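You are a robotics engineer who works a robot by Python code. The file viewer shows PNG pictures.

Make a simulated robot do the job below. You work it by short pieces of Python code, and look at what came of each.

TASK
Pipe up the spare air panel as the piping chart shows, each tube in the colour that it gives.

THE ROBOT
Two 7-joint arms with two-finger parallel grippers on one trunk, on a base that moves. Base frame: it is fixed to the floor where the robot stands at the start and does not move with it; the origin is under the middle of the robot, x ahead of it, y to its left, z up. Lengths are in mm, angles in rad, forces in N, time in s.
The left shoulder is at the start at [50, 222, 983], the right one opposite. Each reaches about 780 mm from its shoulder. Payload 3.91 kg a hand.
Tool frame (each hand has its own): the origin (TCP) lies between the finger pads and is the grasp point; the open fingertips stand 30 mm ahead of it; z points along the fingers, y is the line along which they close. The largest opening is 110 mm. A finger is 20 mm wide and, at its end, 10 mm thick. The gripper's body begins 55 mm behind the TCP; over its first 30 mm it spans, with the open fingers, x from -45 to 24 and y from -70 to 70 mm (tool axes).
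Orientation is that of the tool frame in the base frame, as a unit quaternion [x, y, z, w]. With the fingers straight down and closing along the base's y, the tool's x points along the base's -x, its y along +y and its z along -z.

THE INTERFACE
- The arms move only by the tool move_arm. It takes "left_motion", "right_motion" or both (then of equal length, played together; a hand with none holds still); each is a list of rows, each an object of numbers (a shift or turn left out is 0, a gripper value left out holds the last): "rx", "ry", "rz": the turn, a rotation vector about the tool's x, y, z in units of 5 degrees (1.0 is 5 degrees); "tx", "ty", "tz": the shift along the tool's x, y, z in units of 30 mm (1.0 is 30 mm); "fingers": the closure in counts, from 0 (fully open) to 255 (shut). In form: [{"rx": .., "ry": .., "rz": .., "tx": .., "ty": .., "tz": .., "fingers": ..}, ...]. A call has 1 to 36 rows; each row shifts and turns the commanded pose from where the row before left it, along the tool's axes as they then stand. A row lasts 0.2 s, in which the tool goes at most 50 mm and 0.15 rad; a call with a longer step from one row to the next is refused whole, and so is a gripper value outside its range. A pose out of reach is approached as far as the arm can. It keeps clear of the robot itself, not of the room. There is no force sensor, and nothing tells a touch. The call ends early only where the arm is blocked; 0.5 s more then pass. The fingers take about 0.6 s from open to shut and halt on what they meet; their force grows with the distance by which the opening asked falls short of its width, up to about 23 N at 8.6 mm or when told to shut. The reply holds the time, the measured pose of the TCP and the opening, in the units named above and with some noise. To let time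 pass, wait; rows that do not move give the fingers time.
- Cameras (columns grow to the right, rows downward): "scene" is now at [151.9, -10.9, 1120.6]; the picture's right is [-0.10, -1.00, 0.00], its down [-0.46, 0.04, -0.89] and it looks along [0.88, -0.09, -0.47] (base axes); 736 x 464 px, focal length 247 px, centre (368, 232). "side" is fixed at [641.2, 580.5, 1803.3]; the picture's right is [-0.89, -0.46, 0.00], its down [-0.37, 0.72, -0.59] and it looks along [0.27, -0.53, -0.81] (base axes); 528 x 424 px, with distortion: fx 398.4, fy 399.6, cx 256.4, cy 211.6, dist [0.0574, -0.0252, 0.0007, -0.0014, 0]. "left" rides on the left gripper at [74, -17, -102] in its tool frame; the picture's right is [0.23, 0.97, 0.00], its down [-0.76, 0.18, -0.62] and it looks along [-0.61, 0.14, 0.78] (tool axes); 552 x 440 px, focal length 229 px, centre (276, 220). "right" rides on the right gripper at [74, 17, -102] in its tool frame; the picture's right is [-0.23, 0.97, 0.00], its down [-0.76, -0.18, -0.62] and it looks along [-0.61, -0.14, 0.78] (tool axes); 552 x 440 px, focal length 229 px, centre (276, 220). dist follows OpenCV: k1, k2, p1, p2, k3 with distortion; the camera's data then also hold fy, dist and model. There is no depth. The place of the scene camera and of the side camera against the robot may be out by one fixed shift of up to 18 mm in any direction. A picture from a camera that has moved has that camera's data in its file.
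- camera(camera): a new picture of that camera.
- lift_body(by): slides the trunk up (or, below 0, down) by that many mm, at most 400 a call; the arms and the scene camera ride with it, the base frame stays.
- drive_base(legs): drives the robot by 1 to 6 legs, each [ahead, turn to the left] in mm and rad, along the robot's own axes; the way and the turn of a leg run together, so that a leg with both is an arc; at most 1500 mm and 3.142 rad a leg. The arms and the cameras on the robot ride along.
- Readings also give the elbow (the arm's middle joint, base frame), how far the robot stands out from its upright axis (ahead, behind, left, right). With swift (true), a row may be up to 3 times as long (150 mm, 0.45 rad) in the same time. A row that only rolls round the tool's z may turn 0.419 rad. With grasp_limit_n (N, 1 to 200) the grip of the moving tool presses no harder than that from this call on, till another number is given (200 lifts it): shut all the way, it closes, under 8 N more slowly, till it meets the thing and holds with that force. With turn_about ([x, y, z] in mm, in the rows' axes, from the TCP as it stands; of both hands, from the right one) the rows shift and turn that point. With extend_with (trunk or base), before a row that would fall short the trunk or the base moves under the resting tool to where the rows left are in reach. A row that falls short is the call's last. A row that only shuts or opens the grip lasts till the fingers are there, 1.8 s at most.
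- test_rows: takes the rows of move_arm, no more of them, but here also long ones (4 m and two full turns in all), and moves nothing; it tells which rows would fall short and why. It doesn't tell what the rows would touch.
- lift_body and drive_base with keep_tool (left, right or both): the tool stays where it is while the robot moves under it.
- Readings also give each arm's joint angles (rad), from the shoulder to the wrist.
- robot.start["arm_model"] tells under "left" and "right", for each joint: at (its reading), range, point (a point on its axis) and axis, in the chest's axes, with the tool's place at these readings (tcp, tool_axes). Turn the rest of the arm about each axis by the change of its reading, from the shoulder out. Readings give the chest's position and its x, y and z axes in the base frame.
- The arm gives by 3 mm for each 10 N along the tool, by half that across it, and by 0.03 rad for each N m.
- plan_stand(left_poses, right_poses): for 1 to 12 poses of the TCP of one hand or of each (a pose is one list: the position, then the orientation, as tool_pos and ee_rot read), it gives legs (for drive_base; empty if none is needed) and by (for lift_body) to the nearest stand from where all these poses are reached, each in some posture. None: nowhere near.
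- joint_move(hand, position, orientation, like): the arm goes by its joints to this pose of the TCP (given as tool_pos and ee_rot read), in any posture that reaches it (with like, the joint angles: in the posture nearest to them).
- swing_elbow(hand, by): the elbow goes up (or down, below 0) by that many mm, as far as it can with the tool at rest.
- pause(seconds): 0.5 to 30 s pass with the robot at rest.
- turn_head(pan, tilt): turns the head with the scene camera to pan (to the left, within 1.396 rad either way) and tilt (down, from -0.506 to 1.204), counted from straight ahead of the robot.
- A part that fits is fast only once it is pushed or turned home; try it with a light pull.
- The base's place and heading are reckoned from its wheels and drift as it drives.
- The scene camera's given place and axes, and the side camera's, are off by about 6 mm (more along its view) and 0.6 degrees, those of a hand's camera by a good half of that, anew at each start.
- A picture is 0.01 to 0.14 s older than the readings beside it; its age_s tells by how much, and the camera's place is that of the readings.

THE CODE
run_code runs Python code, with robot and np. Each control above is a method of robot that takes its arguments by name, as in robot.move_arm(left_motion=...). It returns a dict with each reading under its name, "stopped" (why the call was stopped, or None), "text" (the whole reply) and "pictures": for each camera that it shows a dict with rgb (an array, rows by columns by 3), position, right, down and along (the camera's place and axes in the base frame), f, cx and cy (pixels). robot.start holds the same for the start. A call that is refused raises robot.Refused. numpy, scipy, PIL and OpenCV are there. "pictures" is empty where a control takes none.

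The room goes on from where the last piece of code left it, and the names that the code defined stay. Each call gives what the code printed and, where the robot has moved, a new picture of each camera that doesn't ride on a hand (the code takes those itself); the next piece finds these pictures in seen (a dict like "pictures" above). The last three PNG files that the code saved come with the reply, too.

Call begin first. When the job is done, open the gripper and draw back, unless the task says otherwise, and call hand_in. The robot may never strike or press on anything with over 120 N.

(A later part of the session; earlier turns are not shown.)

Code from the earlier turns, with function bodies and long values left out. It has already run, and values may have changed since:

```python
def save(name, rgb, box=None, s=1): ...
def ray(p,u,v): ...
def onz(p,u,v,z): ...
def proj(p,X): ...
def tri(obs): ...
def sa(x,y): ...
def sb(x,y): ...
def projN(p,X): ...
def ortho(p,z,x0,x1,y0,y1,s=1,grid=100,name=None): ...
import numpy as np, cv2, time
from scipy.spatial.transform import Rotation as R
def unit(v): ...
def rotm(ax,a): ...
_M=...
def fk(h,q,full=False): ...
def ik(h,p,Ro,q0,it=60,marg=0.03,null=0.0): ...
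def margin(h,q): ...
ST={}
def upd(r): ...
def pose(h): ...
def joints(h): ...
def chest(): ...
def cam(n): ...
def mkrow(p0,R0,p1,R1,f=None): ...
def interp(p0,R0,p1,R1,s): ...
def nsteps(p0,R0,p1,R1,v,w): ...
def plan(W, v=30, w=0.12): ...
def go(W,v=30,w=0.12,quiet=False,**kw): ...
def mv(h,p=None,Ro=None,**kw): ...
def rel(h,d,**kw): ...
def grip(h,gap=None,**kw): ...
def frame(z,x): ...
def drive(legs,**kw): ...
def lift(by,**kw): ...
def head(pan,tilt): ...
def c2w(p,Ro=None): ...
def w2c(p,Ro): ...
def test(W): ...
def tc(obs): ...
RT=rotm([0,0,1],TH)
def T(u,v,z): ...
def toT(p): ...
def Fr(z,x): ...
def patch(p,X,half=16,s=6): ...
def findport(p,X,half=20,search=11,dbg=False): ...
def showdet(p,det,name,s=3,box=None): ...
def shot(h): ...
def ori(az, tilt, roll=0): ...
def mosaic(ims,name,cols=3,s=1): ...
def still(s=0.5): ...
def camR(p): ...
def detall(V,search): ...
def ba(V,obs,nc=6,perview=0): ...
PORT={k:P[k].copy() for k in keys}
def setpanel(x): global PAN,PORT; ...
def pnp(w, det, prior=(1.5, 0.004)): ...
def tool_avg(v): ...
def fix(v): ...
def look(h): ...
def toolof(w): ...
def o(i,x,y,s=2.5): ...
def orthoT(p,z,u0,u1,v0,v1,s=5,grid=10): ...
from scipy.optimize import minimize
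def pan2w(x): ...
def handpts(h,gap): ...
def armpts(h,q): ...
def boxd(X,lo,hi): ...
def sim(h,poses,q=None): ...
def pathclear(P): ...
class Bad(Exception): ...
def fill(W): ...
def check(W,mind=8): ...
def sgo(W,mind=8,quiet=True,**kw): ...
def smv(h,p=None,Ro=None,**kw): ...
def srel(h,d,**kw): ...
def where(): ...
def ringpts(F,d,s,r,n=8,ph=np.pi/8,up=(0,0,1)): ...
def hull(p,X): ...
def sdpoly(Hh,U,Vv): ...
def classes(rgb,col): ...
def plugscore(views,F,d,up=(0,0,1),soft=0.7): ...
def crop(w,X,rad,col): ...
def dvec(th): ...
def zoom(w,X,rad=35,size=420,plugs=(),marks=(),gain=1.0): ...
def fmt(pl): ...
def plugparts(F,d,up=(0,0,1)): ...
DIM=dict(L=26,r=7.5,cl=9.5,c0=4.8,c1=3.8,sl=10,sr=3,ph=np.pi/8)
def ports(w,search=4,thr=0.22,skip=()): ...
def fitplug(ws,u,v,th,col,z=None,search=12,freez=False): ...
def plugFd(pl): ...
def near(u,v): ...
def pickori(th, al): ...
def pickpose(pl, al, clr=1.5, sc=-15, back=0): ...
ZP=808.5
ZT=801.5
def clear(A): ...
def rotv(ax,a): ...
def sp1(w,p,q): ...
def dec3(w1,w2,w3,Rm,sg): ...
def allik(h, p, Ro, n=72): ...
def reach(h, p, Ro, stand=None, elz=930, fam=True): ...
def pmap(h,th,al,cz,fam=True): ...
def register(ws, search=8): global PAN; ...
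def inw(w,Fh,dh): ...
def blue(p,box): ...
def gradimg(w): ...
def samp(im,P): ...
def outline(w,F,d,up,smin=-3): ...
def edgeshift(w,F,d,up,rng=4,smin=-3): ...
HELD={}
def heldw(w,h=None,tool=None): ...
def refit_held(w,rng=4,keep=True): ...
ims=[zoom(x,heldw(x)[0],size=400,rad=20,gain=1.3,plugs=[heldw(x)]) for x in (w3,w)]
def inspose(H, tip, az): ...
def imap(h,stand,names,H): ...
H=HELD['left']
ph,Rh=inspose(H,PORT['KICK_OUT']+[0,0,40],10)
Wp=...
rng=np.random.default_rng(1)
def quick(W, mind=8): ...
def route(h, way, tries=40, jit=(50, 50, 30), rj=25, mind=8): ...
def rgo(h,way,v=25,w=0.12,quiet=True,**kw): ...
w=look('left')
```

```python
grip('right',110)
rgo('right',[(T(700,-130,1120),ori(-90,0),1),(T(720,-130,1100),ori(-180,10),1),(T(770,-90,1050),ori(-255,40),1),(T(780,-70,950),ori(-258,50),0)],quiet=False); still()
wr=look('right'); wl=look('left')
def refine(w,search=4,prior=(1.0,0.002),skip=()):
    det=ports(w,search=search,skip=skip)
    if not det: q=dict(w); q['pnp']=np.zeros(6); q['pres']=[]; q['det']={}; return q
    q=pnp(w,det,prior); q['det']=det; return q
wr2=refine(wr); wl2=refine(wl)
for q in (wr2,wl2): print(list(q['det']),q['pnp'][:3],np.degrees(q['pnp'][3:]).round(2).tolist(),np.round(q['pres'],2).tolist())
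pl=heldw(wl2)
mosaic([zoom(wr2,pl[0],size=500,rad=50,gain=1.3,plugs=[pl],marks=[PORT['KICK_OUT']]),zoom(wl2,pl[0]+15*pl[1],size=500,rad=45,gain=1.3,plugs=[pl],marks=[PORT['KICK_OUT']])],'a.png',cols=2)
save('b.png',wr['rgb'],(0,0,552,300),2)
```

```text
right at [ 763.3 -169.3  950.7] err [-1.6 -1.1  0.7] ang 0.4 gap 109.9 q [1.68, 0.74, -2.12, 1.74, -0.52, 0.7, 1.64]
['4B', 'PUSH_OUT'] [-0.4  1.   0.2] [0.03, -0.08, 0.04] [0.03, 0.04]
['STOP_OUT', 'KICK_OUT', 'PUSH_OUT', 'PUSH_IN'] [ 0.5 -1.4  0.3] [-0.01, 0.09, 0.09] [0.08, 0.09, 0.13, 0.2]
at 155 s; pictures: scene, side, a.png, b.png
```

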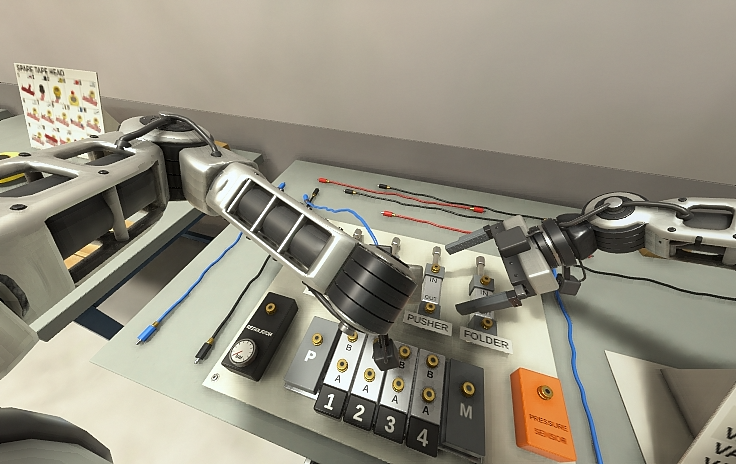

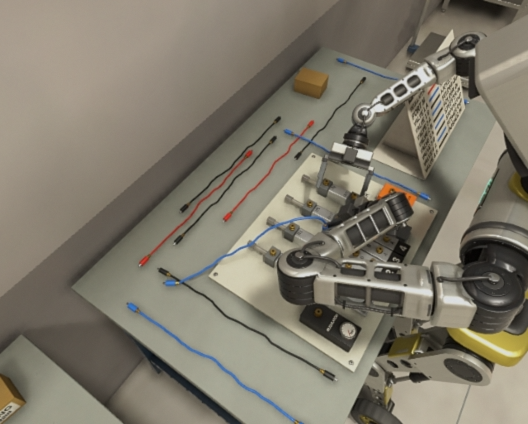

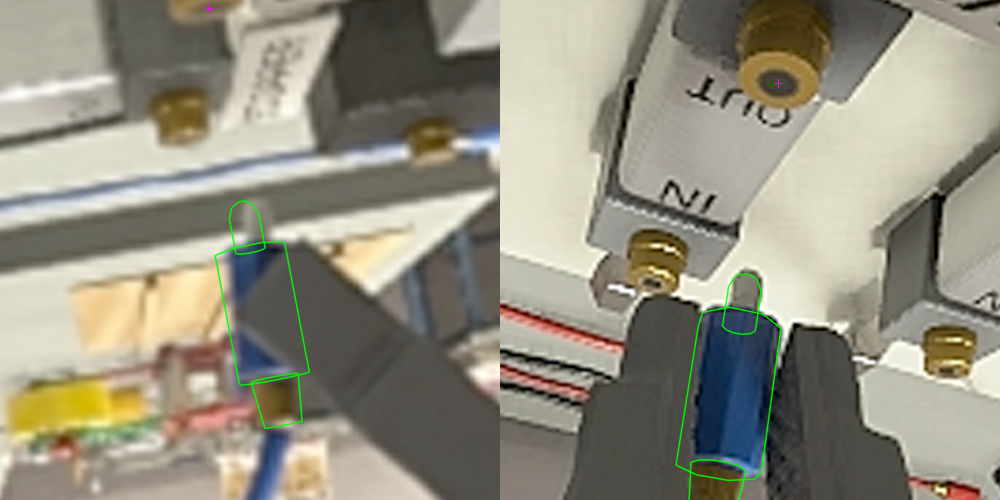

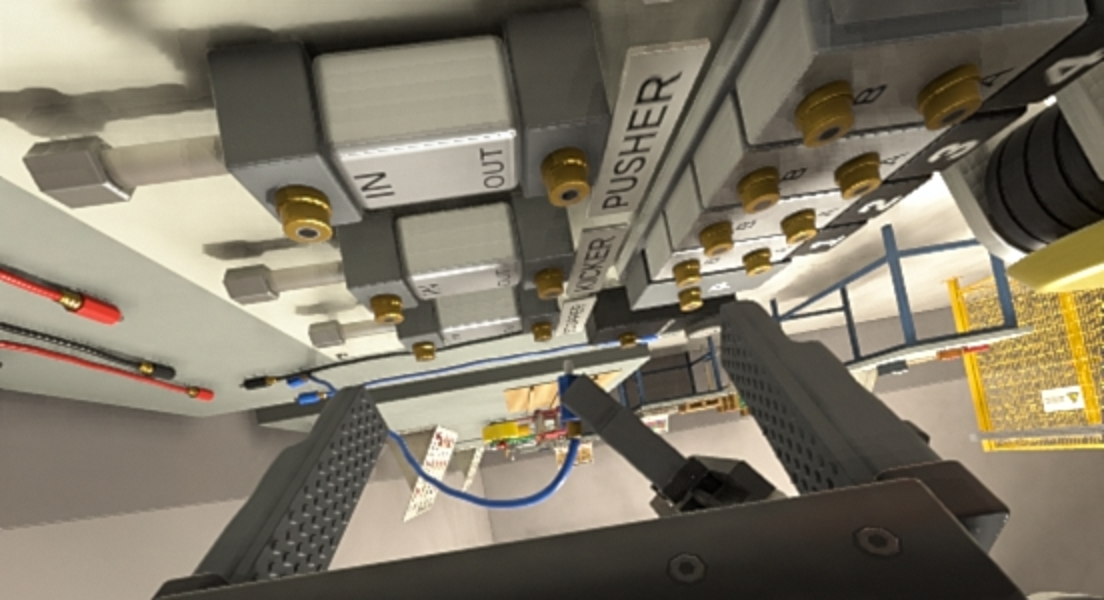

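```python
def tipof(w,h=None):
    F,d,up=heldw(w,h); return F+DIM['sl']*d
def nudge(h,dp,dR=None,v=10):
    p,Ro=pose(h); R1=Ro if dR is None else dR@Ro
    r=upd(robot.move_arm(**{h+'_motion':plan({h:[(p+dp,R1)]},v,0.1)[0][h]}))
    if r['stopped']: print('STOPPED',r['stopped'])
    return r
nudge('left',PORT['KICK_OUT']+[0,0,6]-tipof(wl2))
srel('right',[-8,55,-10]); still()
wr2=refine(look('right'),prior=(0.7,0.0015)); wl2=refine(look('left'),prior=(0.7,0.0015))
for q in (wr2,wl2): print(list(q['det']),q['pnp'][:3],np.degrees(q['pnp'][3:]).round(2).tolist(),np.round(q['pres'],2).tolist())
pl=heldw(wl2); print('tip-port',toT(tipof(wl2)-PORT['KICK_OUT']),'d',pl[1].round(3).tolist(),refit_held(wl2,keep=False))
tp,tR=toolof(wl2); cor=[tp+tR@np.array([x,-10,30.]) for x in(-10,10)]
mosaic([zoom(wr2,pl[0],size=600,rad=32,gain=1.4,plugs=[pl],marks=[PORT['KICK_OUT']]+cor),zoom(wl2,pl[0]+5*pl[1],size=600,rad=25,gain=1.4,plugs=[pl],marks=[PORT['KICK_OUT']])],'a.png',cols=2)
```

```text
['3B', 'PUSH_OUT', 'PUSH_IN'] [-1.  -0.3  0.5] [-0.04, -0.06, 0.02] [0.06, 0.07, 0.02]
['1B', 'KICK_OUT', 'PUSH_OUT'] [ 0.2 -0.8 -0.6] [-0.09, -0.07, 0.13] [0.06, 0.18, 0.04]
tip-port [-0.4 -0.3  6.3] d [0.004, -0.008, -1.0] (array([0.7, 0.3]), np.float64(6.754952754397148))
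at 160 s; pictures: scene, side, a.png
```

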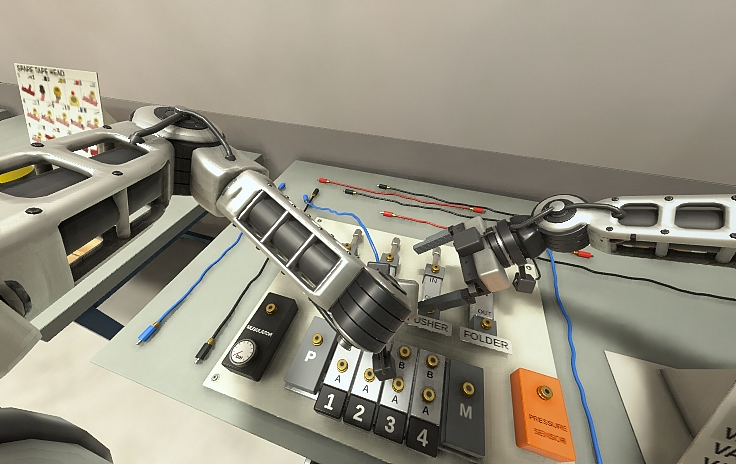

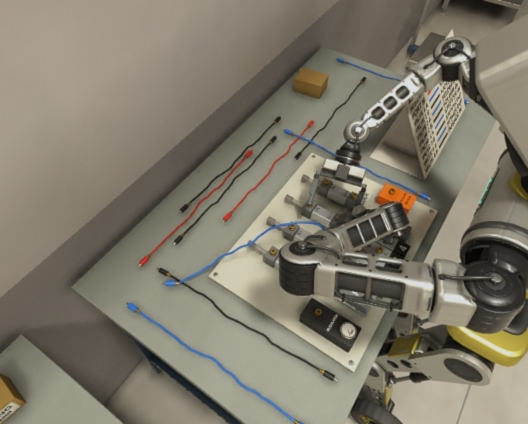

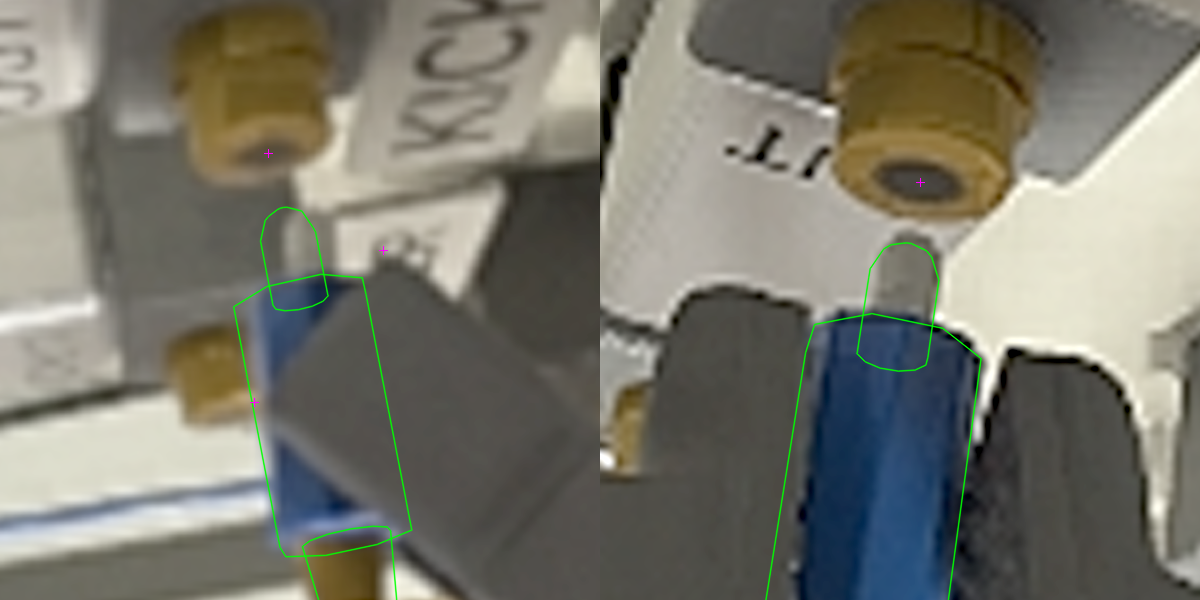

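```python
def turn_held(H,th):
    Rr=rotm([0,1,0],th); H['F']=H['piv']+Rr@(H['F']-H['piv']); H['d']=Rr@H['d']
def refit_turn(w,rng=4,keep=True):
    h=w['h']; H=HELD[h]; F,d,up=heldw(w); sh,q=edgeshift(w,F,d,up,rng); tp,tR=toolof(w); X=F+4*d
    arm=X-(tp+tR@H['piv']); dX=np.cross(tR[:,1],arm)*np.radians(1)
    J=np.c_[proj(w,X+dX)-proj(w,X),proj(w,X+tR[:,1])-proj(w,X)]; ds=np.linalg.solve(J,sh)
    if keep: turn_held(H,np.radians(ds[0])); H['F']=H['F']+np.array([0,ds[1],0])
    return ds,q
H=HELD['left']; H['piv']=H['F']-15*H['d']
print(refit_turn(wl2)); print(refit_turn(wl2)); print(H['F'],np.degrees(np.arctan2(H['d'][0],H['d'][2])))
def aim(h,port,hgt,w):
    # move so that the tip is hgt above the port and the plug upright, as seen in refined picture w
    F,d,up=heldw(w); tp,tR=toolof(w); dR=R.align_vectors([[0,0,-1]],[d])[0].as_matrix()
    tip=tp+dR@(F+DIM['sl']*d-tp); return nudge(h,PORT[port]+[0,0,hgt]-tip,dR)
pl=heldw(wl2)
im0=zoom(wr2,pl[0],size=500,rad=32,gain=1.4,plugs=[pl],marks=[PORT['KICK_OUT']])
aim('left','KICK_OUT',3,wl2); still()
wr2=refine(look('right'),prior=(0.7,0.0015)); wl2=refine(look('left'),prior=(0.7,0.0015))
for q in (wr2,wl2): print(list(q['det']),q['pnp'][:3],np.degrees(q['pnp'][3:]).round(2).tolist(),np.round(q['pres'],2).tolist())
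pl=heldw(wl2); print('tip-port',toT(tipof(wl2)-PORT['KICK_OUT']),'d',pl[1].round(3).tolist(),refit_turn(wl2,keep=False))
mosaic([im0,zoom(wr2,pl[0],size=500,rad=32,gain=1.4,plugs=[pl],marks=[PORT['KICK_OUT']]),zoom(wl2,pl[0]+5*pl[1],size=500,rad=25,gain=1.4,plugs=[pl],marks=[PORT['KICK_OUT']])],'a.png',cols=3)
```

```text
(array([4. , 0.2]), np.float64(6.754952754397148))
(array([ 1.9, -0.2]), np.float64(6.756112204519061))
[ 3.7  0.3 35. ] 43.910194318893076
['3B', 'PUSH_OUT', 'PUSH_IN'] [-1.  -0.2  0. ] [-0.04, -0.05, 0.03] [0.05, 0.05, 0.01]
['1B', 'KICK_OUT', 'PUSH_OUT'] [ 0.2 -0.4 -0.5] [-0.03, 0.0, 0.01] [0.01, 0.06, 0.03]
tip-port [0.5 0.2 3.4] d [-0.007, 0.002, -1.0] (array([0.3, 0. ]), np.float64(6.9225467528149975))
at 161 s; pictures: scene, side, a.png
```

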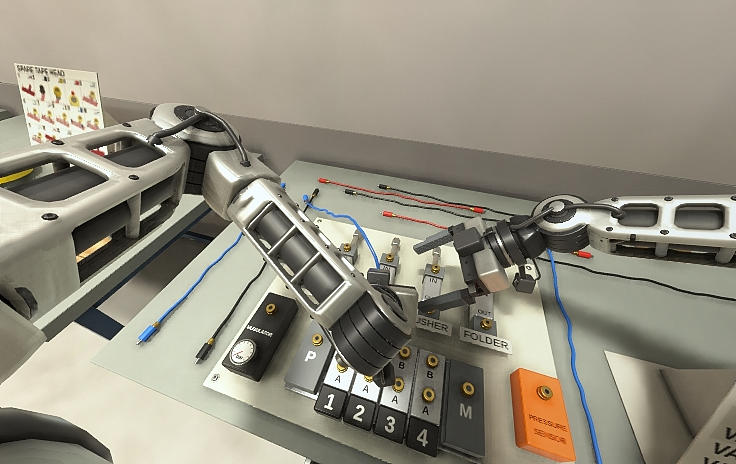

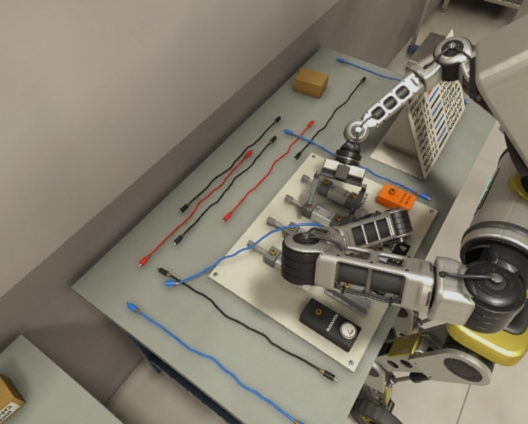

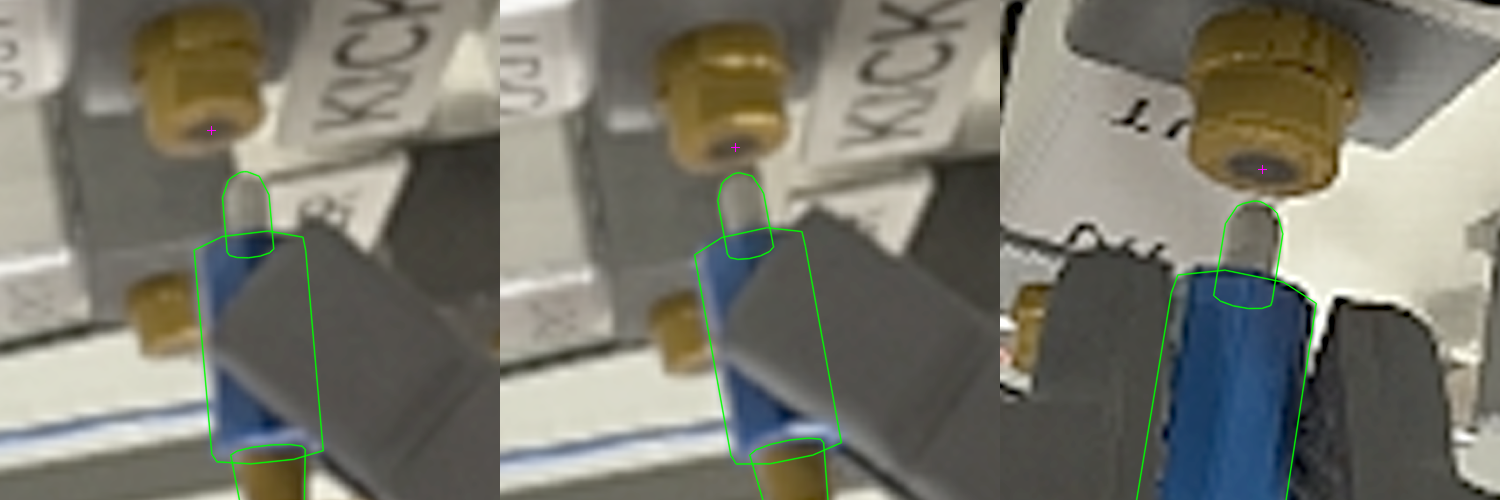

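```python
ims=[];ims2=[]
def snap(port,h='left',oh='right'):
    wr2=refine(look(oh),prior=(0.7,0.0015),skip=[port]); wl2=refine(look(h),prior=(0.7,0.0015),skip=[port]); pl=heldw(wl2)
    print('tip-port',toT(tipof(wl2)-PORT[port]),'d',pl[1].round(3).tolist(),'n',len(wl2['det']),'gap',ST[h+'_finger_gap'])
    ims.append(zoom(wr2,PORT[port]+[0,0,12],size=380,rad=30,gain=1.4,plugs=[pl])); ims2.append(zoom(wl2,PORT[port]+[0,0,10],size=380,rad=26,gain=1.4,plugs=[pl]))
    return wl2
nudge('left',RT@np.array([-0.4,-0.2,-7]),v=3); still(); snap('KICK_OUT')
nudge('left',np.array([0,0,-4]),v=2); still(); snap('KICK_OUT')
nudge('left',np.array([0,0,-3]),v=2); still(); snap('KICK_OUT')
mosaic(ims+ims2,'a.png',cols=3)
```

```text
tip-port [ 0.2 -0.5 -1.7] d [-0.003, -0.0, -1.0] n 1 gap 13.7
tip-port [ 0.6  0.  -4.7] d [0.0, 0.001, -1.0] n 2 gap 13.7
tip-port [ 0.6 -0.2 -6. ] d [0.006, -0.0, -1.0] n 2 gap 13.7
at 166 s; pictures: scene, side, a.png
```

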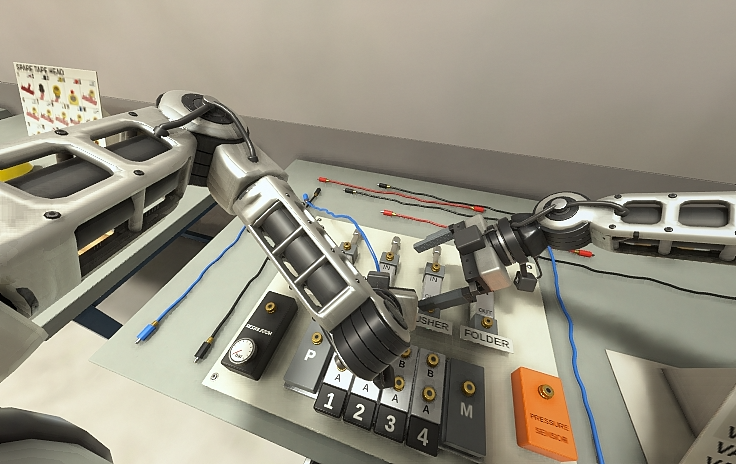

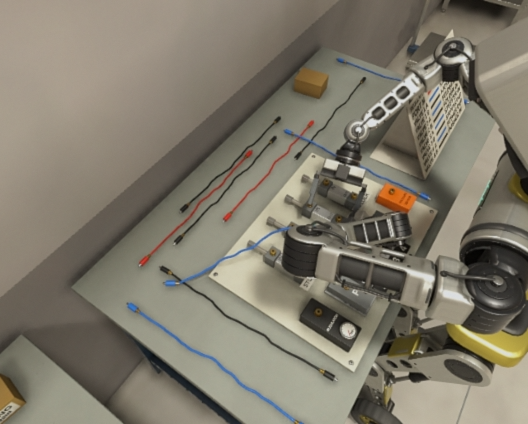

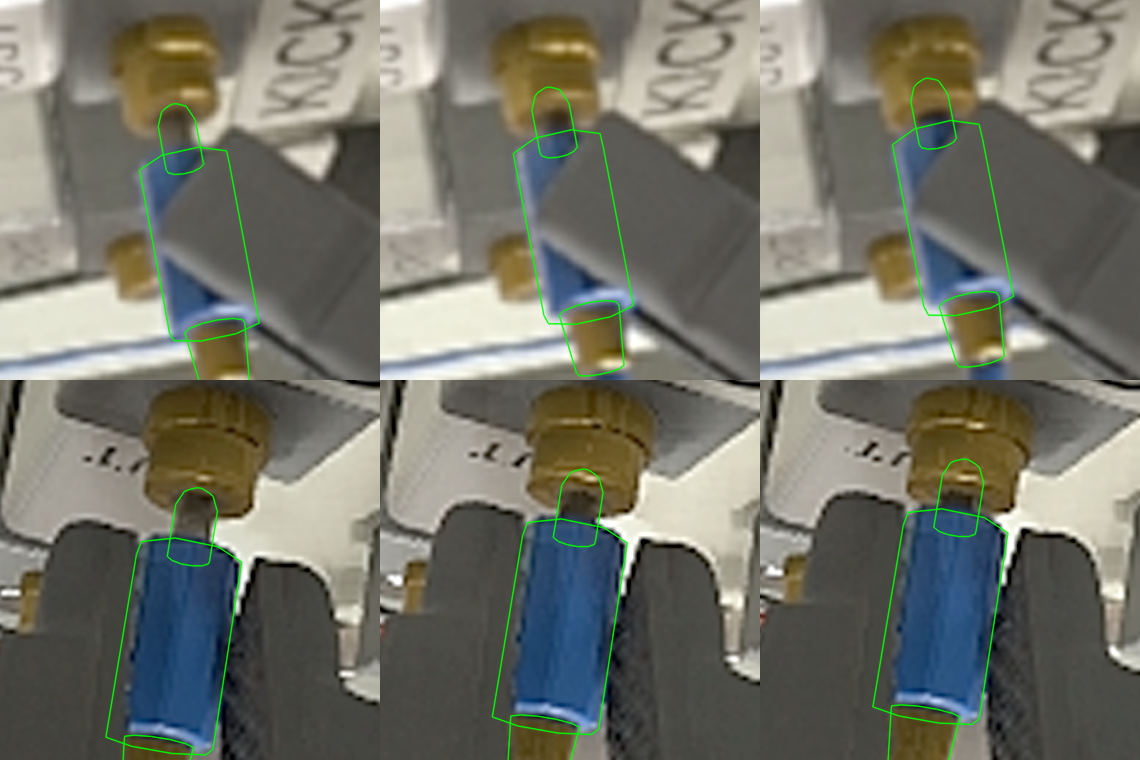

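```python
print(ST['chest position'],ST['chest axes'],ST['left_tool_pos'],ST['robot x, y, heading'])
ims=[];ims2=[]
for i in range(3):
    nudge('left',np.array([0,0,-3]),v=2); still(); w=snap('KICK_OUT'); print(ST['chest position'],ST['chest axes'][0],ST['left_tool_pos'],ST['robot x, y, heading'])
    if (tipof(w)-PORT['KICK_OUT'])[2]<-10: break
mosaic(ims+ims2,'a.png',cols=len(ims))
```

```text
[366.5, -48.1, 1186.1] [[0.9911, -0.1333, 0.0008], [0.1333, 0.9911, 0.0001], [-0.0009, 0.0, 1.0]] [731.3, -24.3, 896.5] [364.5, -51.1, -0.137]
tip-port [  0.9   0.3 -10.2] d [0.005, -0.002, -1.0] n 2 gap 13.7
[366.7, -48.2, 1186.1] [0.9911, -0.1333, 0.0006] [732.1, -23.9, 893.1] [364.5, -51.1, -0.137]
at 167 s; pictures: scene, side, a.png
```

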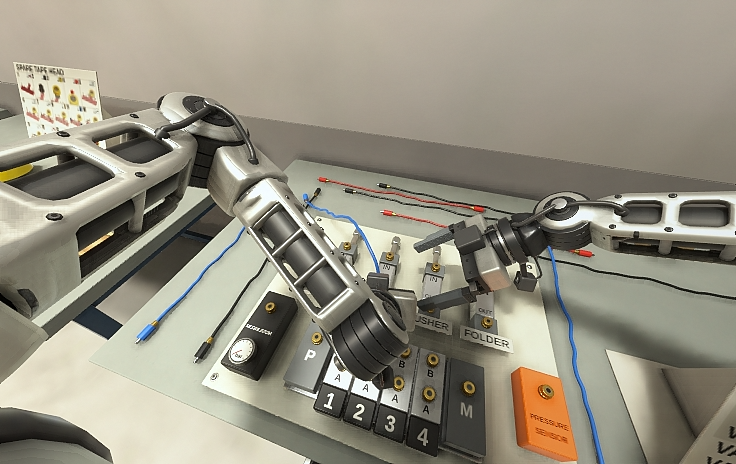

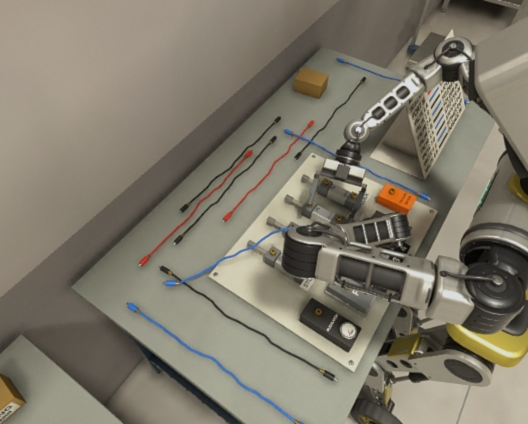

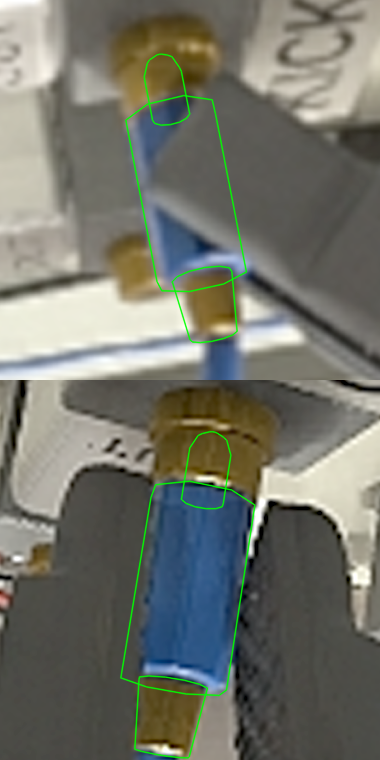

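```python
ims=[];ims2=[]
for dz in (-2,5,3):
    nudge('left',np.array([0,0,dz]),v=2); still(); w=snap('KICK_OUT'); print(dz,ST['chest position'],ST['left_tool_pos'])
mosaic(ims+ims2,'a.png',cols=len(ims))
```

```text
tip-port [  0.8   0.2 -10.2] d [0.009, -0.003, -1.0] n 2 gap 13.3
-2 [366.7, -48.2, 1186.1] [731.9, -23.9, 893.0]
tip-port [  0.7   0.1 -10.2] d [-0.003, 0.001, -1.0] n 2 gap 13.3
5 [366.5, -48.5, 1185.0] [732.3, -24.0, 893.2]
tip-port [  0.9   0.4 -10.5] d [-0.015, -0.002, -1.0] n 2 gap 13.3
3 [367.7, -49.2, 1185.2] [733.2, -23.3, 894.3]
at 170 s; pictures: scene, side, a.png
```

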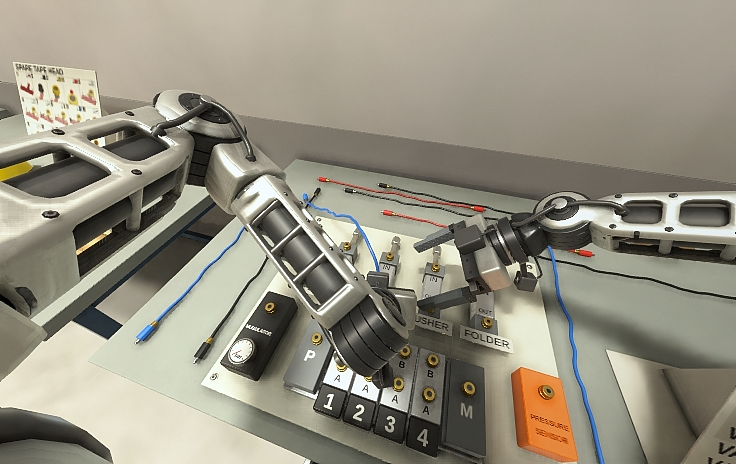

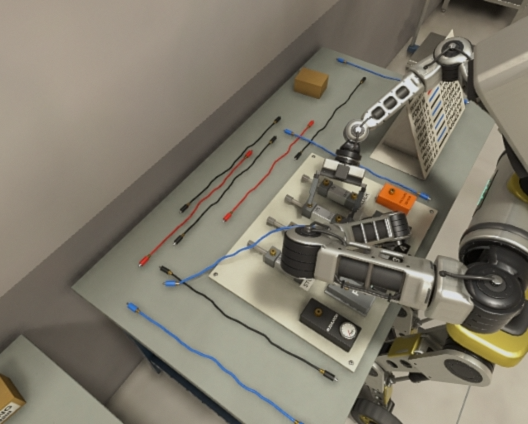

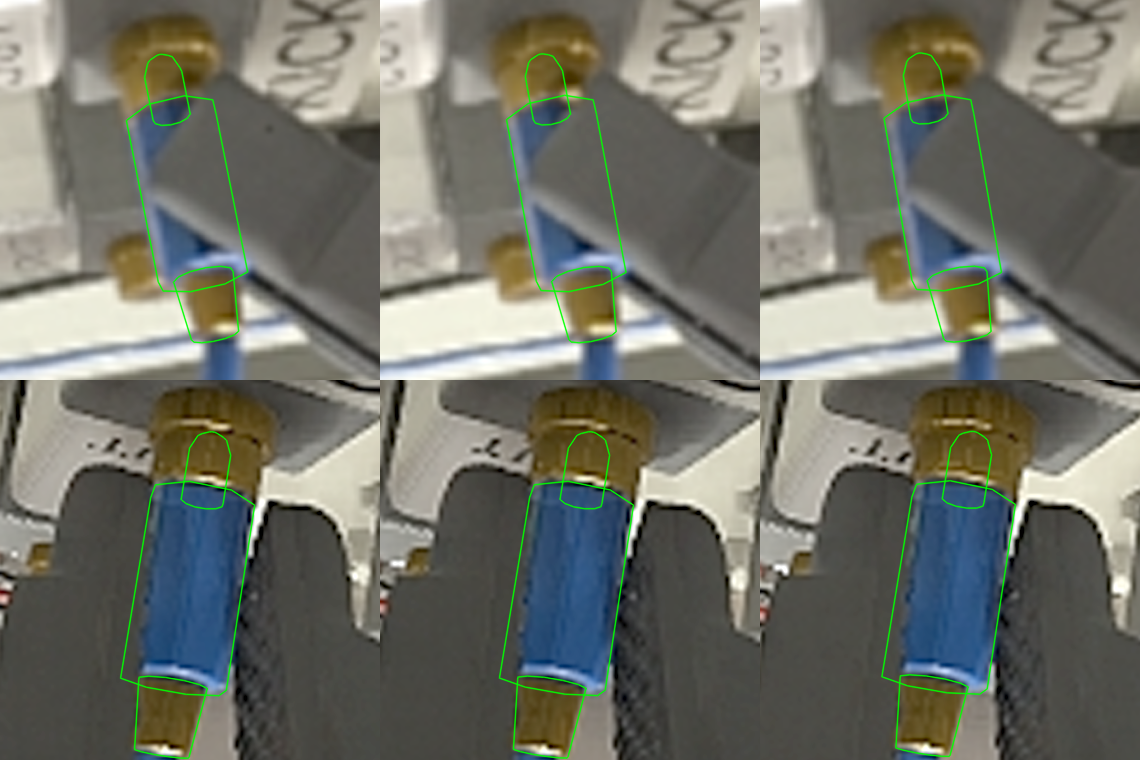

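```python
nudge('left',np.array([0,0,-2.5]),v=3); grip('left',32); still()
p,Ro=pose('left'); nudge('left',-35*Ro[:,2]+[0,0,5],v=12); still()
w=refine(look('left'),skip=['KICK_OUT'])
def seated(k): return (PORT[k],np.array([0,0,-1.]),RT@np.array([1.,0,0]))
im=zoom(w,PORT['KICK_OUT']+[0,0,15],size=400,rad=35,gain=1.3,plugs=[seated('KICK_OUT')])
srel('right',[-30,-80,150])
rgo('left',[(T(700,120,1060),ori(10,0),1),(T(800,300,1080),ori(60,0),1),(T(900,380,980),ori(160,-25),0)],quiet=False); still()
w=look('left')
mosaic([im,cv2.resize(w['rgb'][:300,126:426],(400,400),interpolation=cv2.INTER_CUBIC)],'a.png',cols=2)
save('b.png',orthoT(w,ZP,900,1150,250,520,3,grid=20))
```

```text
left at [938.9 263.6 978.6] err [-2.   0.7 -1.4] ang 0.6 gap 31.2 q [1.55, 1.2, -1.69, 1.55, -1.58, 0.99, 0.02]
at 182 s; pictures: scene, side, a.png, b.png
```

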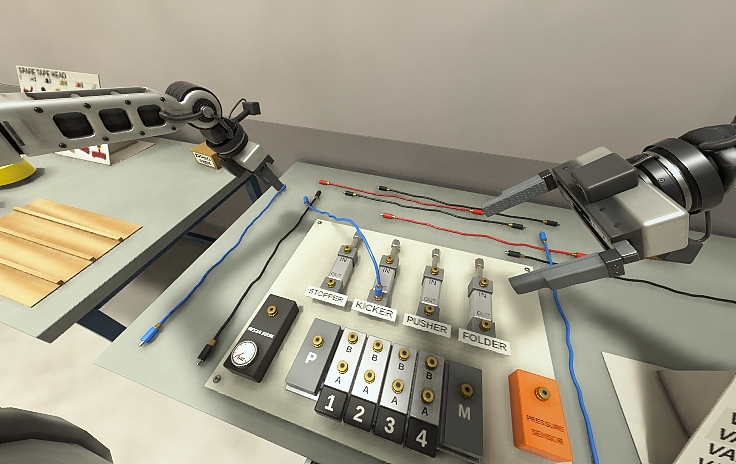

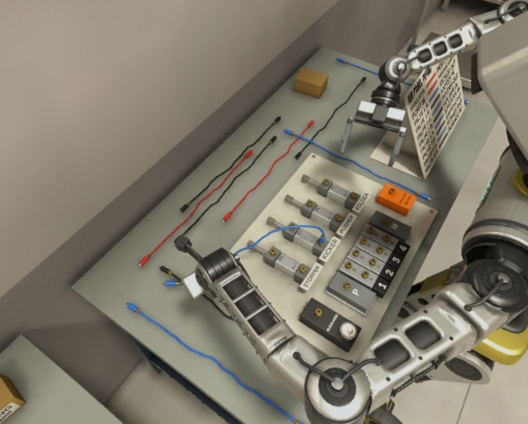

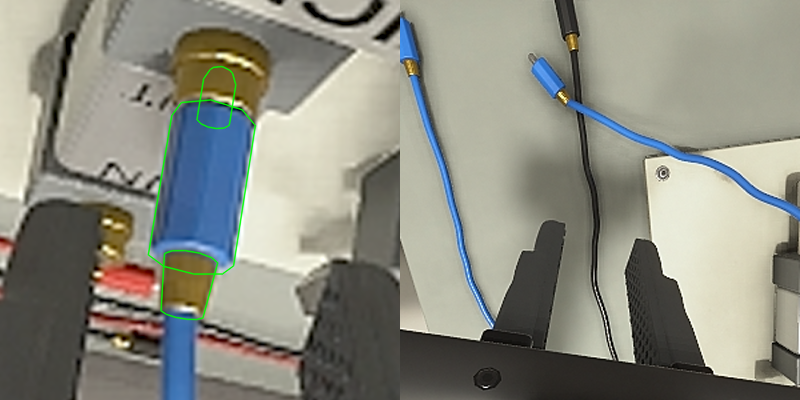

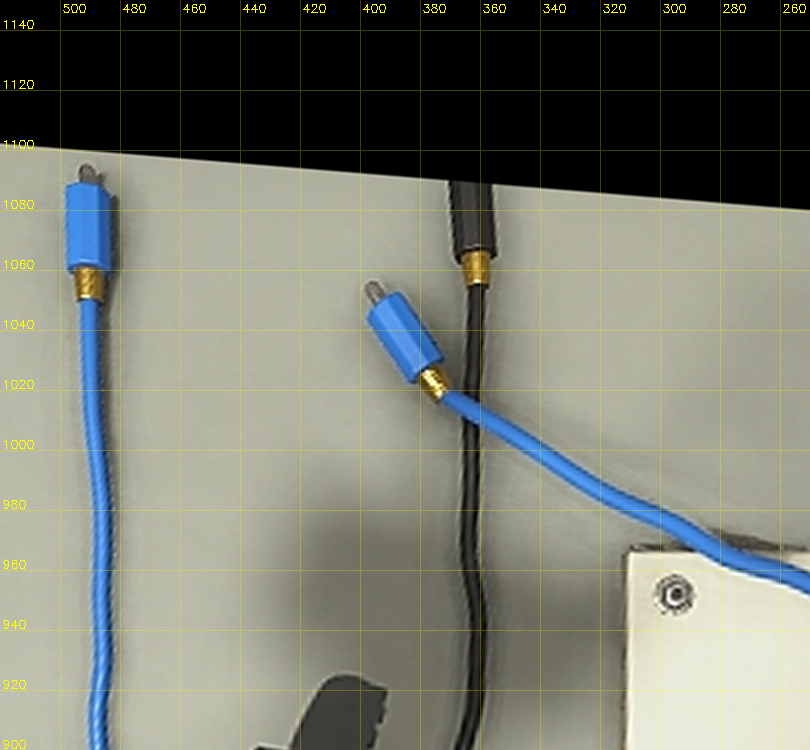

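```python
lib6=r'''
def plugFd(pl):
    a=np.radians(pl.get('pit',0)); d=dvec(pl['th'])*np.cos(a)-np.array([0,0,np.sin(a)]); return T(pl['u'],pl['v'],pl['z'])+13*d,d
def outline_all(w,F,d,up=(0,0,1)):
    Hs=[hull(w,Pp) for Pp in plugparts(F,d,up)]; out=[]
    for i,Hh in enumerate(Hs):
        e=np.roll(Hh,-1,0)-Hh
        for p,dv in zip(Hh,e):
            L=np.hypot(*dv)
            if L<1e-3: continue
            m=max(1,int(L/0.7)); t=(np.arange(m)+0.5)/m; P=p+t[:,None]*dv; ok=np.ones(m,bool)
            if i>0: ok=sdpoly(Hs[0],P[:,0],P[:,1])>0.3
            out+=[(*q,dv[1]/L,-dv[0]/L,L/m) for q in P[ok]]
    return np.array(out)
def edgescore(w,F,d,up=(0,0,1)):
    if '_g' not in w: w['_g']=gradimg(w)
    gx,gy=w['_g']; O=outline_all(w,F,d,up); g=samp(gx,O[:,:2])*O[:,2:3]+samp(gy,O[:,:2])*O[:,3:4]
    return (np.sqrt(np.linalg.norm(g,axis=1))*O[:,4]).sum()/O[:,4].sum()
def fit3(ws,pl,pitch=True,zfree=False,z0=None):
    # colour + edge fit; the plug rests on its lower front edge when nose-down
    z0=ZP if z0 is None else z0
    C=T(pl['u'],pl['v'],pl['z']); views=[(w,crop(w,C,36,pl['col'])) for w in ws]
    def mk(x):
        pit=x[3]*4 if pitch else 0.
        return dict(u=float(x[0]),v=float(x[1]),th=float(x[2]*3),pit=float(pit),z=float(z0+13*abs(np.sin(np.radians(pit)))+(x[4] if zfree else 0)),col=pl['col'])
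    def f(x):
        F,d=plugFd(mk(x)); return -plugscore(views,F,d)/400-sum(edgescore(w,F,d) for w in ws)+1e-3*(x[4]**2*(not zfree)+x[3]**2*(not pitch))
    x0=np.array([pl['u'],pl['v'],pl['th']/3,pl.get('pit',0)/4,0])
    for st in (1.5,0.6):
        s=minimize(f,x0,method='Nelder-Mead',options=dict(initial_simplex=np.vstack([x0,x0+st*np.eye(5)]),xatol=0.05,fatol=0.005,maxfev=250)); x0=s.x
    o=mk(s.x); o['score']=float(-s.fun/len(ws)); return o
def pickpose(pl,al,clr=1.2,sc=-14,back=0,zs=None):
    # al: angle between fingers and plug axis; the lowest finger corner stays clr above the surface zs
    zs=ZT if zs is None else zs
    F,d=plugFd(pl); el=al+pl.get('pit',0); Ro=pickori(pl['th'],el); a=np.radians(al)
    n=unit(np.cross(d,Ro[:,1])); n=n*np.sign(n[2]); h=7.
    for _ in range(3):
        mid=h*(np.tan(a)-1/np.tan(a))/2; Cw=F+d*(sc-mid)-n*h
        h=min(12,h+(Cw[2]-zs-clr)/n[2])
    mid=h*(np.tan(a)-1/np.tan(a))/2; Cw=F+d*(sc-mid)-n*h
    return Cw-Ro@np.array([-10,0,30.])-back*Ro[:,2],Ro
'''
exec(lib6)
w0=w
E=fitplug([w0],1039,385,33,'blue',search=4); print(fmt(E))
p,Ro=pickpose(E,35)
print(reach('left',p,Ro)[0],toT(p))
rgo('left',[(T(990,440,900),ori(130,-35),0)]); still(); wa=look('left')
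rgo('left',[(p+[0,0,50],Ro,0)]); still(); wb=look('left')
E=fit3([w0,wa,wb],E); print(fmt(E))
mosaic([zoom(x,plugFd(E)[0]-13*plugFd(E)[1],plugs=[plugFd(E)],size=400,gain=1.2) for x in (w0,wa,wb)],'a.png')
```

```text
{'u': 1038.0, 'v': 385.5, 'th': 33.8, 'z': 808.5, 'score': 740.5, 'col': 'blue'}
0.37842269848192395 [1023.2  375.7  828.1]
Traceback (most recent call last):
  File "code45", line 49, in <module>
    rgo('left',[(T(990,440,900),ori(130,-35),0)]); still(); wa=look('left')
    ~~~^^^^^^^^^^^^^^^^^^^^^^^^^^^^^^^^^^^^^^^^^^
  File "code37", line 22, in rgo
    W=route(h,way,**kw)
  File "code37", line 20, in route
    raise Bad('no route: '+last)
Bad: no route: wrist distance 600
at 182 s; pictures: none, as the robot has not moved
```

```python
rgo('left',[(T(990,420,890),ori(160,-45),0)]); still(); wa=look('left')
rgo('left',[(p+[0,0,50],Ro,0)]); still(); wb=look('left')
E=fit3([w0,wa,wb],E); print(fmt(E))
mosaic([zoom(x,plugFd(E)[0]-13*plugFd(E)[1],plugs=[plugFd(E)],size=400,gain=1.2) for x in (w0,wa,wb)],'a.png')
```

```text
{'u': 1036.9, 'v': 384.6, 'th': 34.0, 'pit': 0.0, 'z': 808.5, 'col': 'blue', 'score': 5.5}
at 187 s; pictures: scene, side, a.png
```

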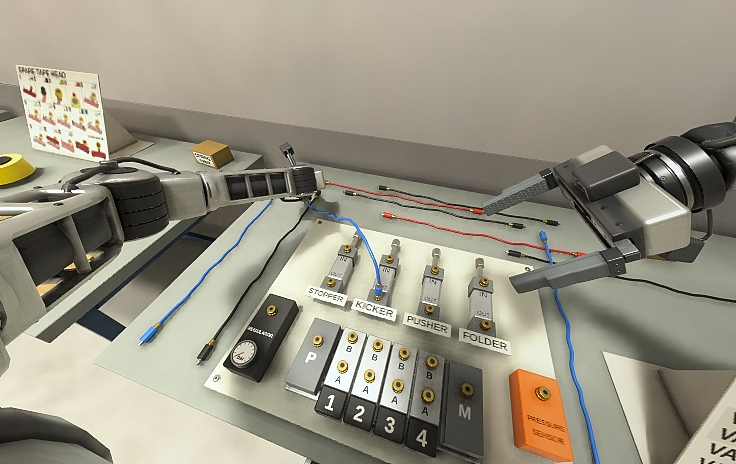

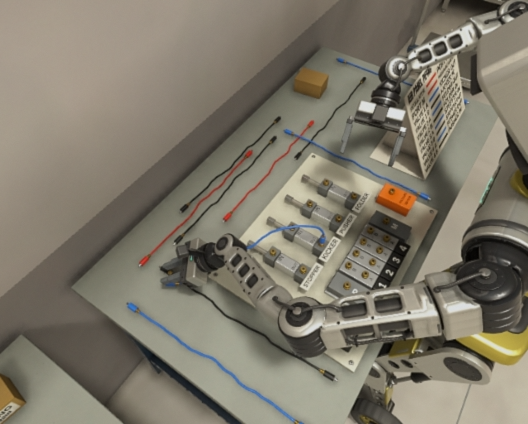

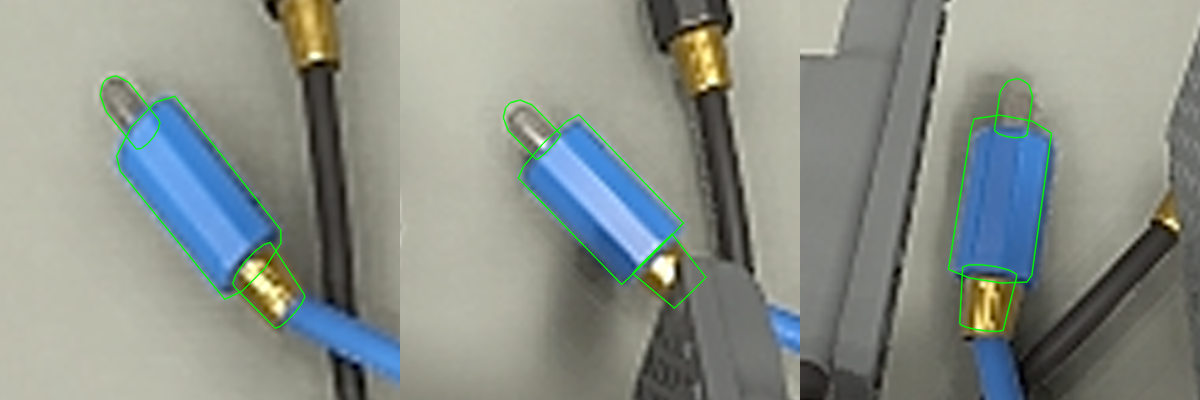

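```python
def grasp(h,pl,al,gap=30,lift_=45,zs=None,mind=5):
    # from the hover pose: descend, check, close, lift; sets HELD[h]
    p,Ro=pickpose(pl,al,zs=zs); grip(h,gap); still(0.5)
    w=look(h); tp,tR=toolof(w); off=pose(h)[0]-tp
    smv(h,p+off+[0,0,8],Ro,v=15,mind=mind); still()
    w1=look(h); pl2=fit3([w1],pl,pitch=False) if not pl.get('pit') else pl
    dd=np.hypot(pl2['u']-pl['u'],pl2['v']-pl['v'])
    if dd>4: raise Bad('plug fit moved by %.1f'%dd)
    p,Ro=pickpose(pl2,al,zs=zs); tp,tR=toolof(w1)
    nudge(h,p-tp,Ro@tR.T,v=4); still()
    g=grip(h)[0]; still(); w2=look(h); tp,tR=toolof(w2)
    F,d=plugFd(pl2); Fh=tR.T@(F-tp); dh=tR.T@d
    HELD[h]=dict(F=np.array([Fh[0],0,Fh[2]]),d=unit([dh[0],0,dh[2]]),col=pl['col'])
    ds,q=refit_held(w2); H=HELD[h]; H['piv']=H['F']-14*H['d']
    print('gap',g,'tcp z %.1f'%tp[2],'want %.1f'%p[2],'F',H['F'],'shift',ds,'q %.1f'%q)
    if not 11<g<16: raise Bad('odd gap')
    im=[zoom(w1,plugFd(pl2)[0]-10*d,size=330,rad=30,gain=1.3,plugs=[plugFd(pl2)]),zoom(w2,heldw(w2)[0]-10*heldw(w2)[1],size=330,rad=30,gain=1.3,plugs=[heldw(w2)])]
    nudge(h,np.array([0,0,lift_]),v=15); still(); w3=look(h); print('turn',track(w3))
    im.append(zoom(w3,heldw(w3)[0]-10*heldw(w3)[1],size=330,rad=30,gain=1.3,plugs=[heldw(w3)]))
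    return im
def track(w,rng=3):
    tot=np.zeros(2)
    for _ in range(4):
        ds,q=refit_turn(w,rng if _==0 else 1); tot+=ds
        if abs(ds[0])<0.3: break
    H=HELD[w['h']]; return 'dturn %.1f dy %.1f q %.1f alpha %.1f'%(tot[0],tot[1],q,np.degrees(np.arctan2(H['d'][0],H['d'][2])))
E=fit3([wb],E,pitch=False); print(fmt(E))
mosaic(grasp('left',E,35,gap=24),'a.png')
```

```text
{'u': 1036.7, 'v': 383.1, 'th': 34.5, 'pit': 0.0, 'z': 808.5, 'col': 'blue', 'score': 5.5}
gap 13.4 tcp z 827.5 want 828.1 F [ 2.6  0.1 36.7] shift [-0.2  0.1] q 5.2
turn dturn -0.6 dy -0.0 q 6.1 alpha 34.5
at 194 s; pictures: scene, side, a.png
```

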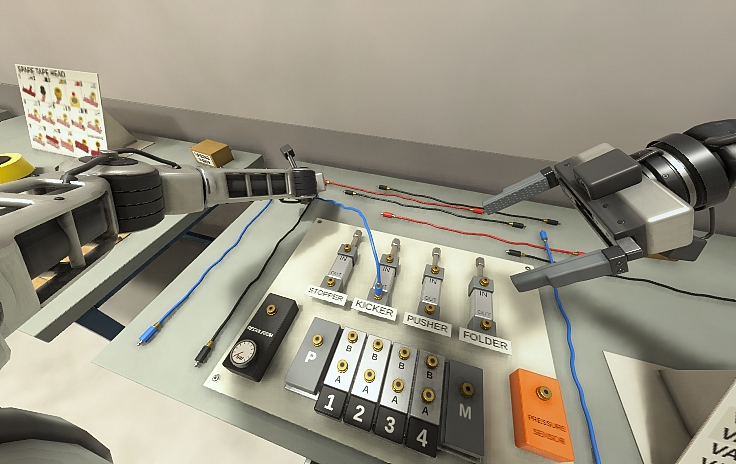

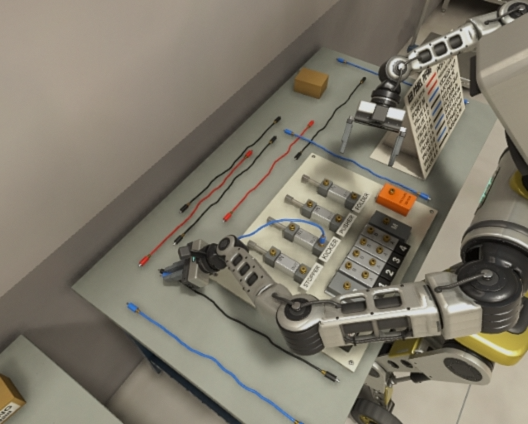

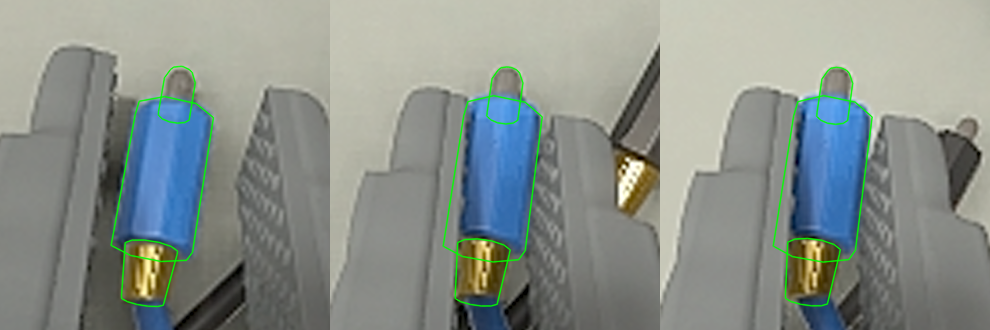

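```python
H=HELD['left']
ph,Rh=inspose(H,PORT['1A']+[0,0,40],245)
print(reach('left',ph,Rh)[0],reach('left',*inspose(H,PORT['1A'],245))[0])
rgo('left',[(T(930,340,960),ori(214,-20),1),(T(780,300,980),ori(225,20),1),(T(660,200,960),ori(240,30),1),(ph,Rh,0)],quiet=False,v=20,jit=(30,30,20),rj=10); still(1)
w=refine(look('left')); print(track(w),list(w['det']),w['pnp'][:3])
save('a.png',w['rgb'],(0,0,552,300),2)
```

```text
0.14886287298112988 0.21175775839454003
left at [628.8  28.9 945.6] err [ 1.6 -0.9 -1.5] ang 0.3 gap 13.4 q [1.16, 1.1, -1.5, 2.36, -1.47, 1.07, 2.27]
dturn 1.6 dy -0.2 q 5.2 alpha 36.2 ['P', 'SENS', '1A', '1B', '2A', '2B', '3B'] [-1.6  0.1 -0.6]
at 201 s; pictures: scene, side, a.png
```

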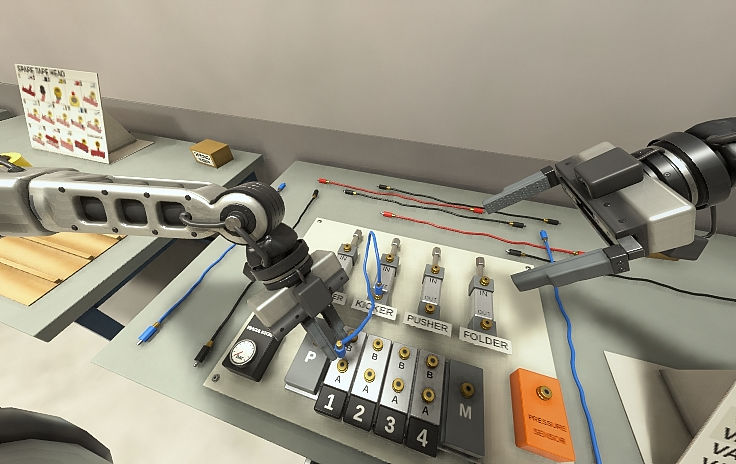

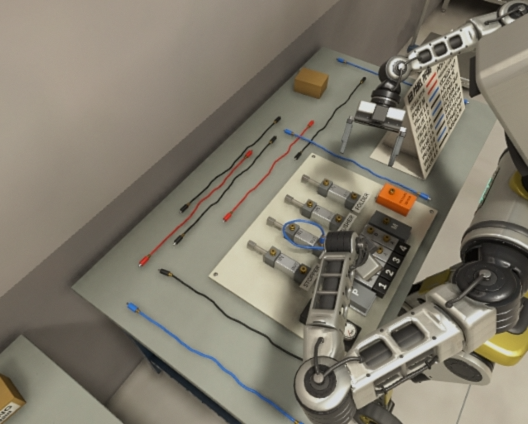

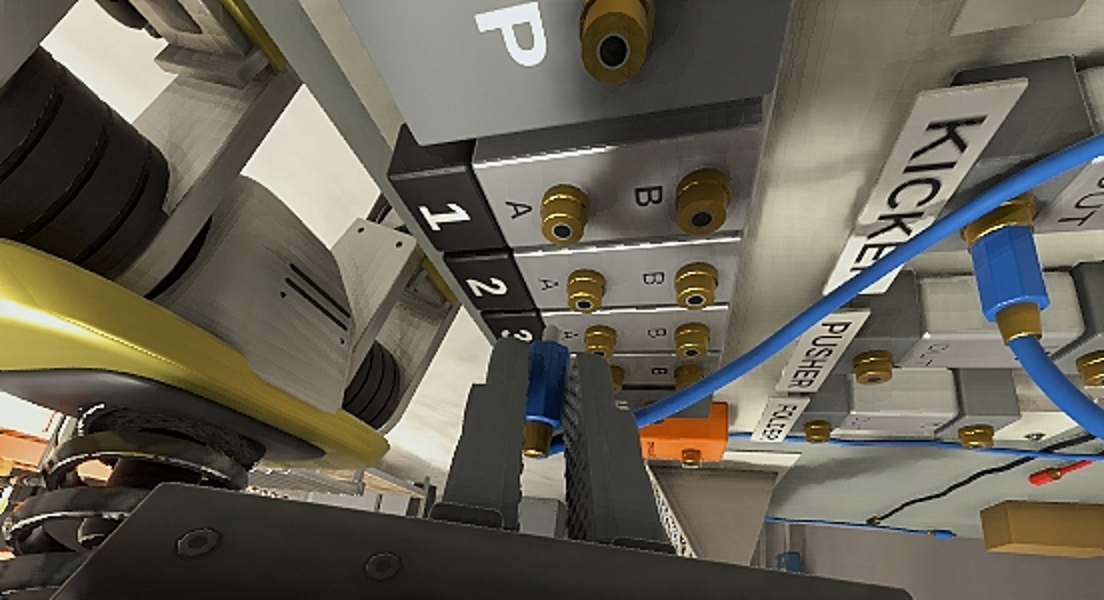

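```python
Sx,Dx=seen['scene'],seen['side']
wr=look('right')
a_=cv2.resize(Sx['rgb'][215:375,290:450],None,fx=4,fy=4,interpolation=cv2.INTER_CUBIC)
b_=cv2.resize(Dx['rgb'][190:318,260:388],None,fx=5,fy=5,interpolation=cv2.INTER_CUBIC)
mosaic([a_,b_],'a.png',cols=2)
save('b.png',wr['rgb'][::-1,::-1].copy(),(76,160,476,440),3)
```

```text
at 201 s; pictures: a.png, b.png
```

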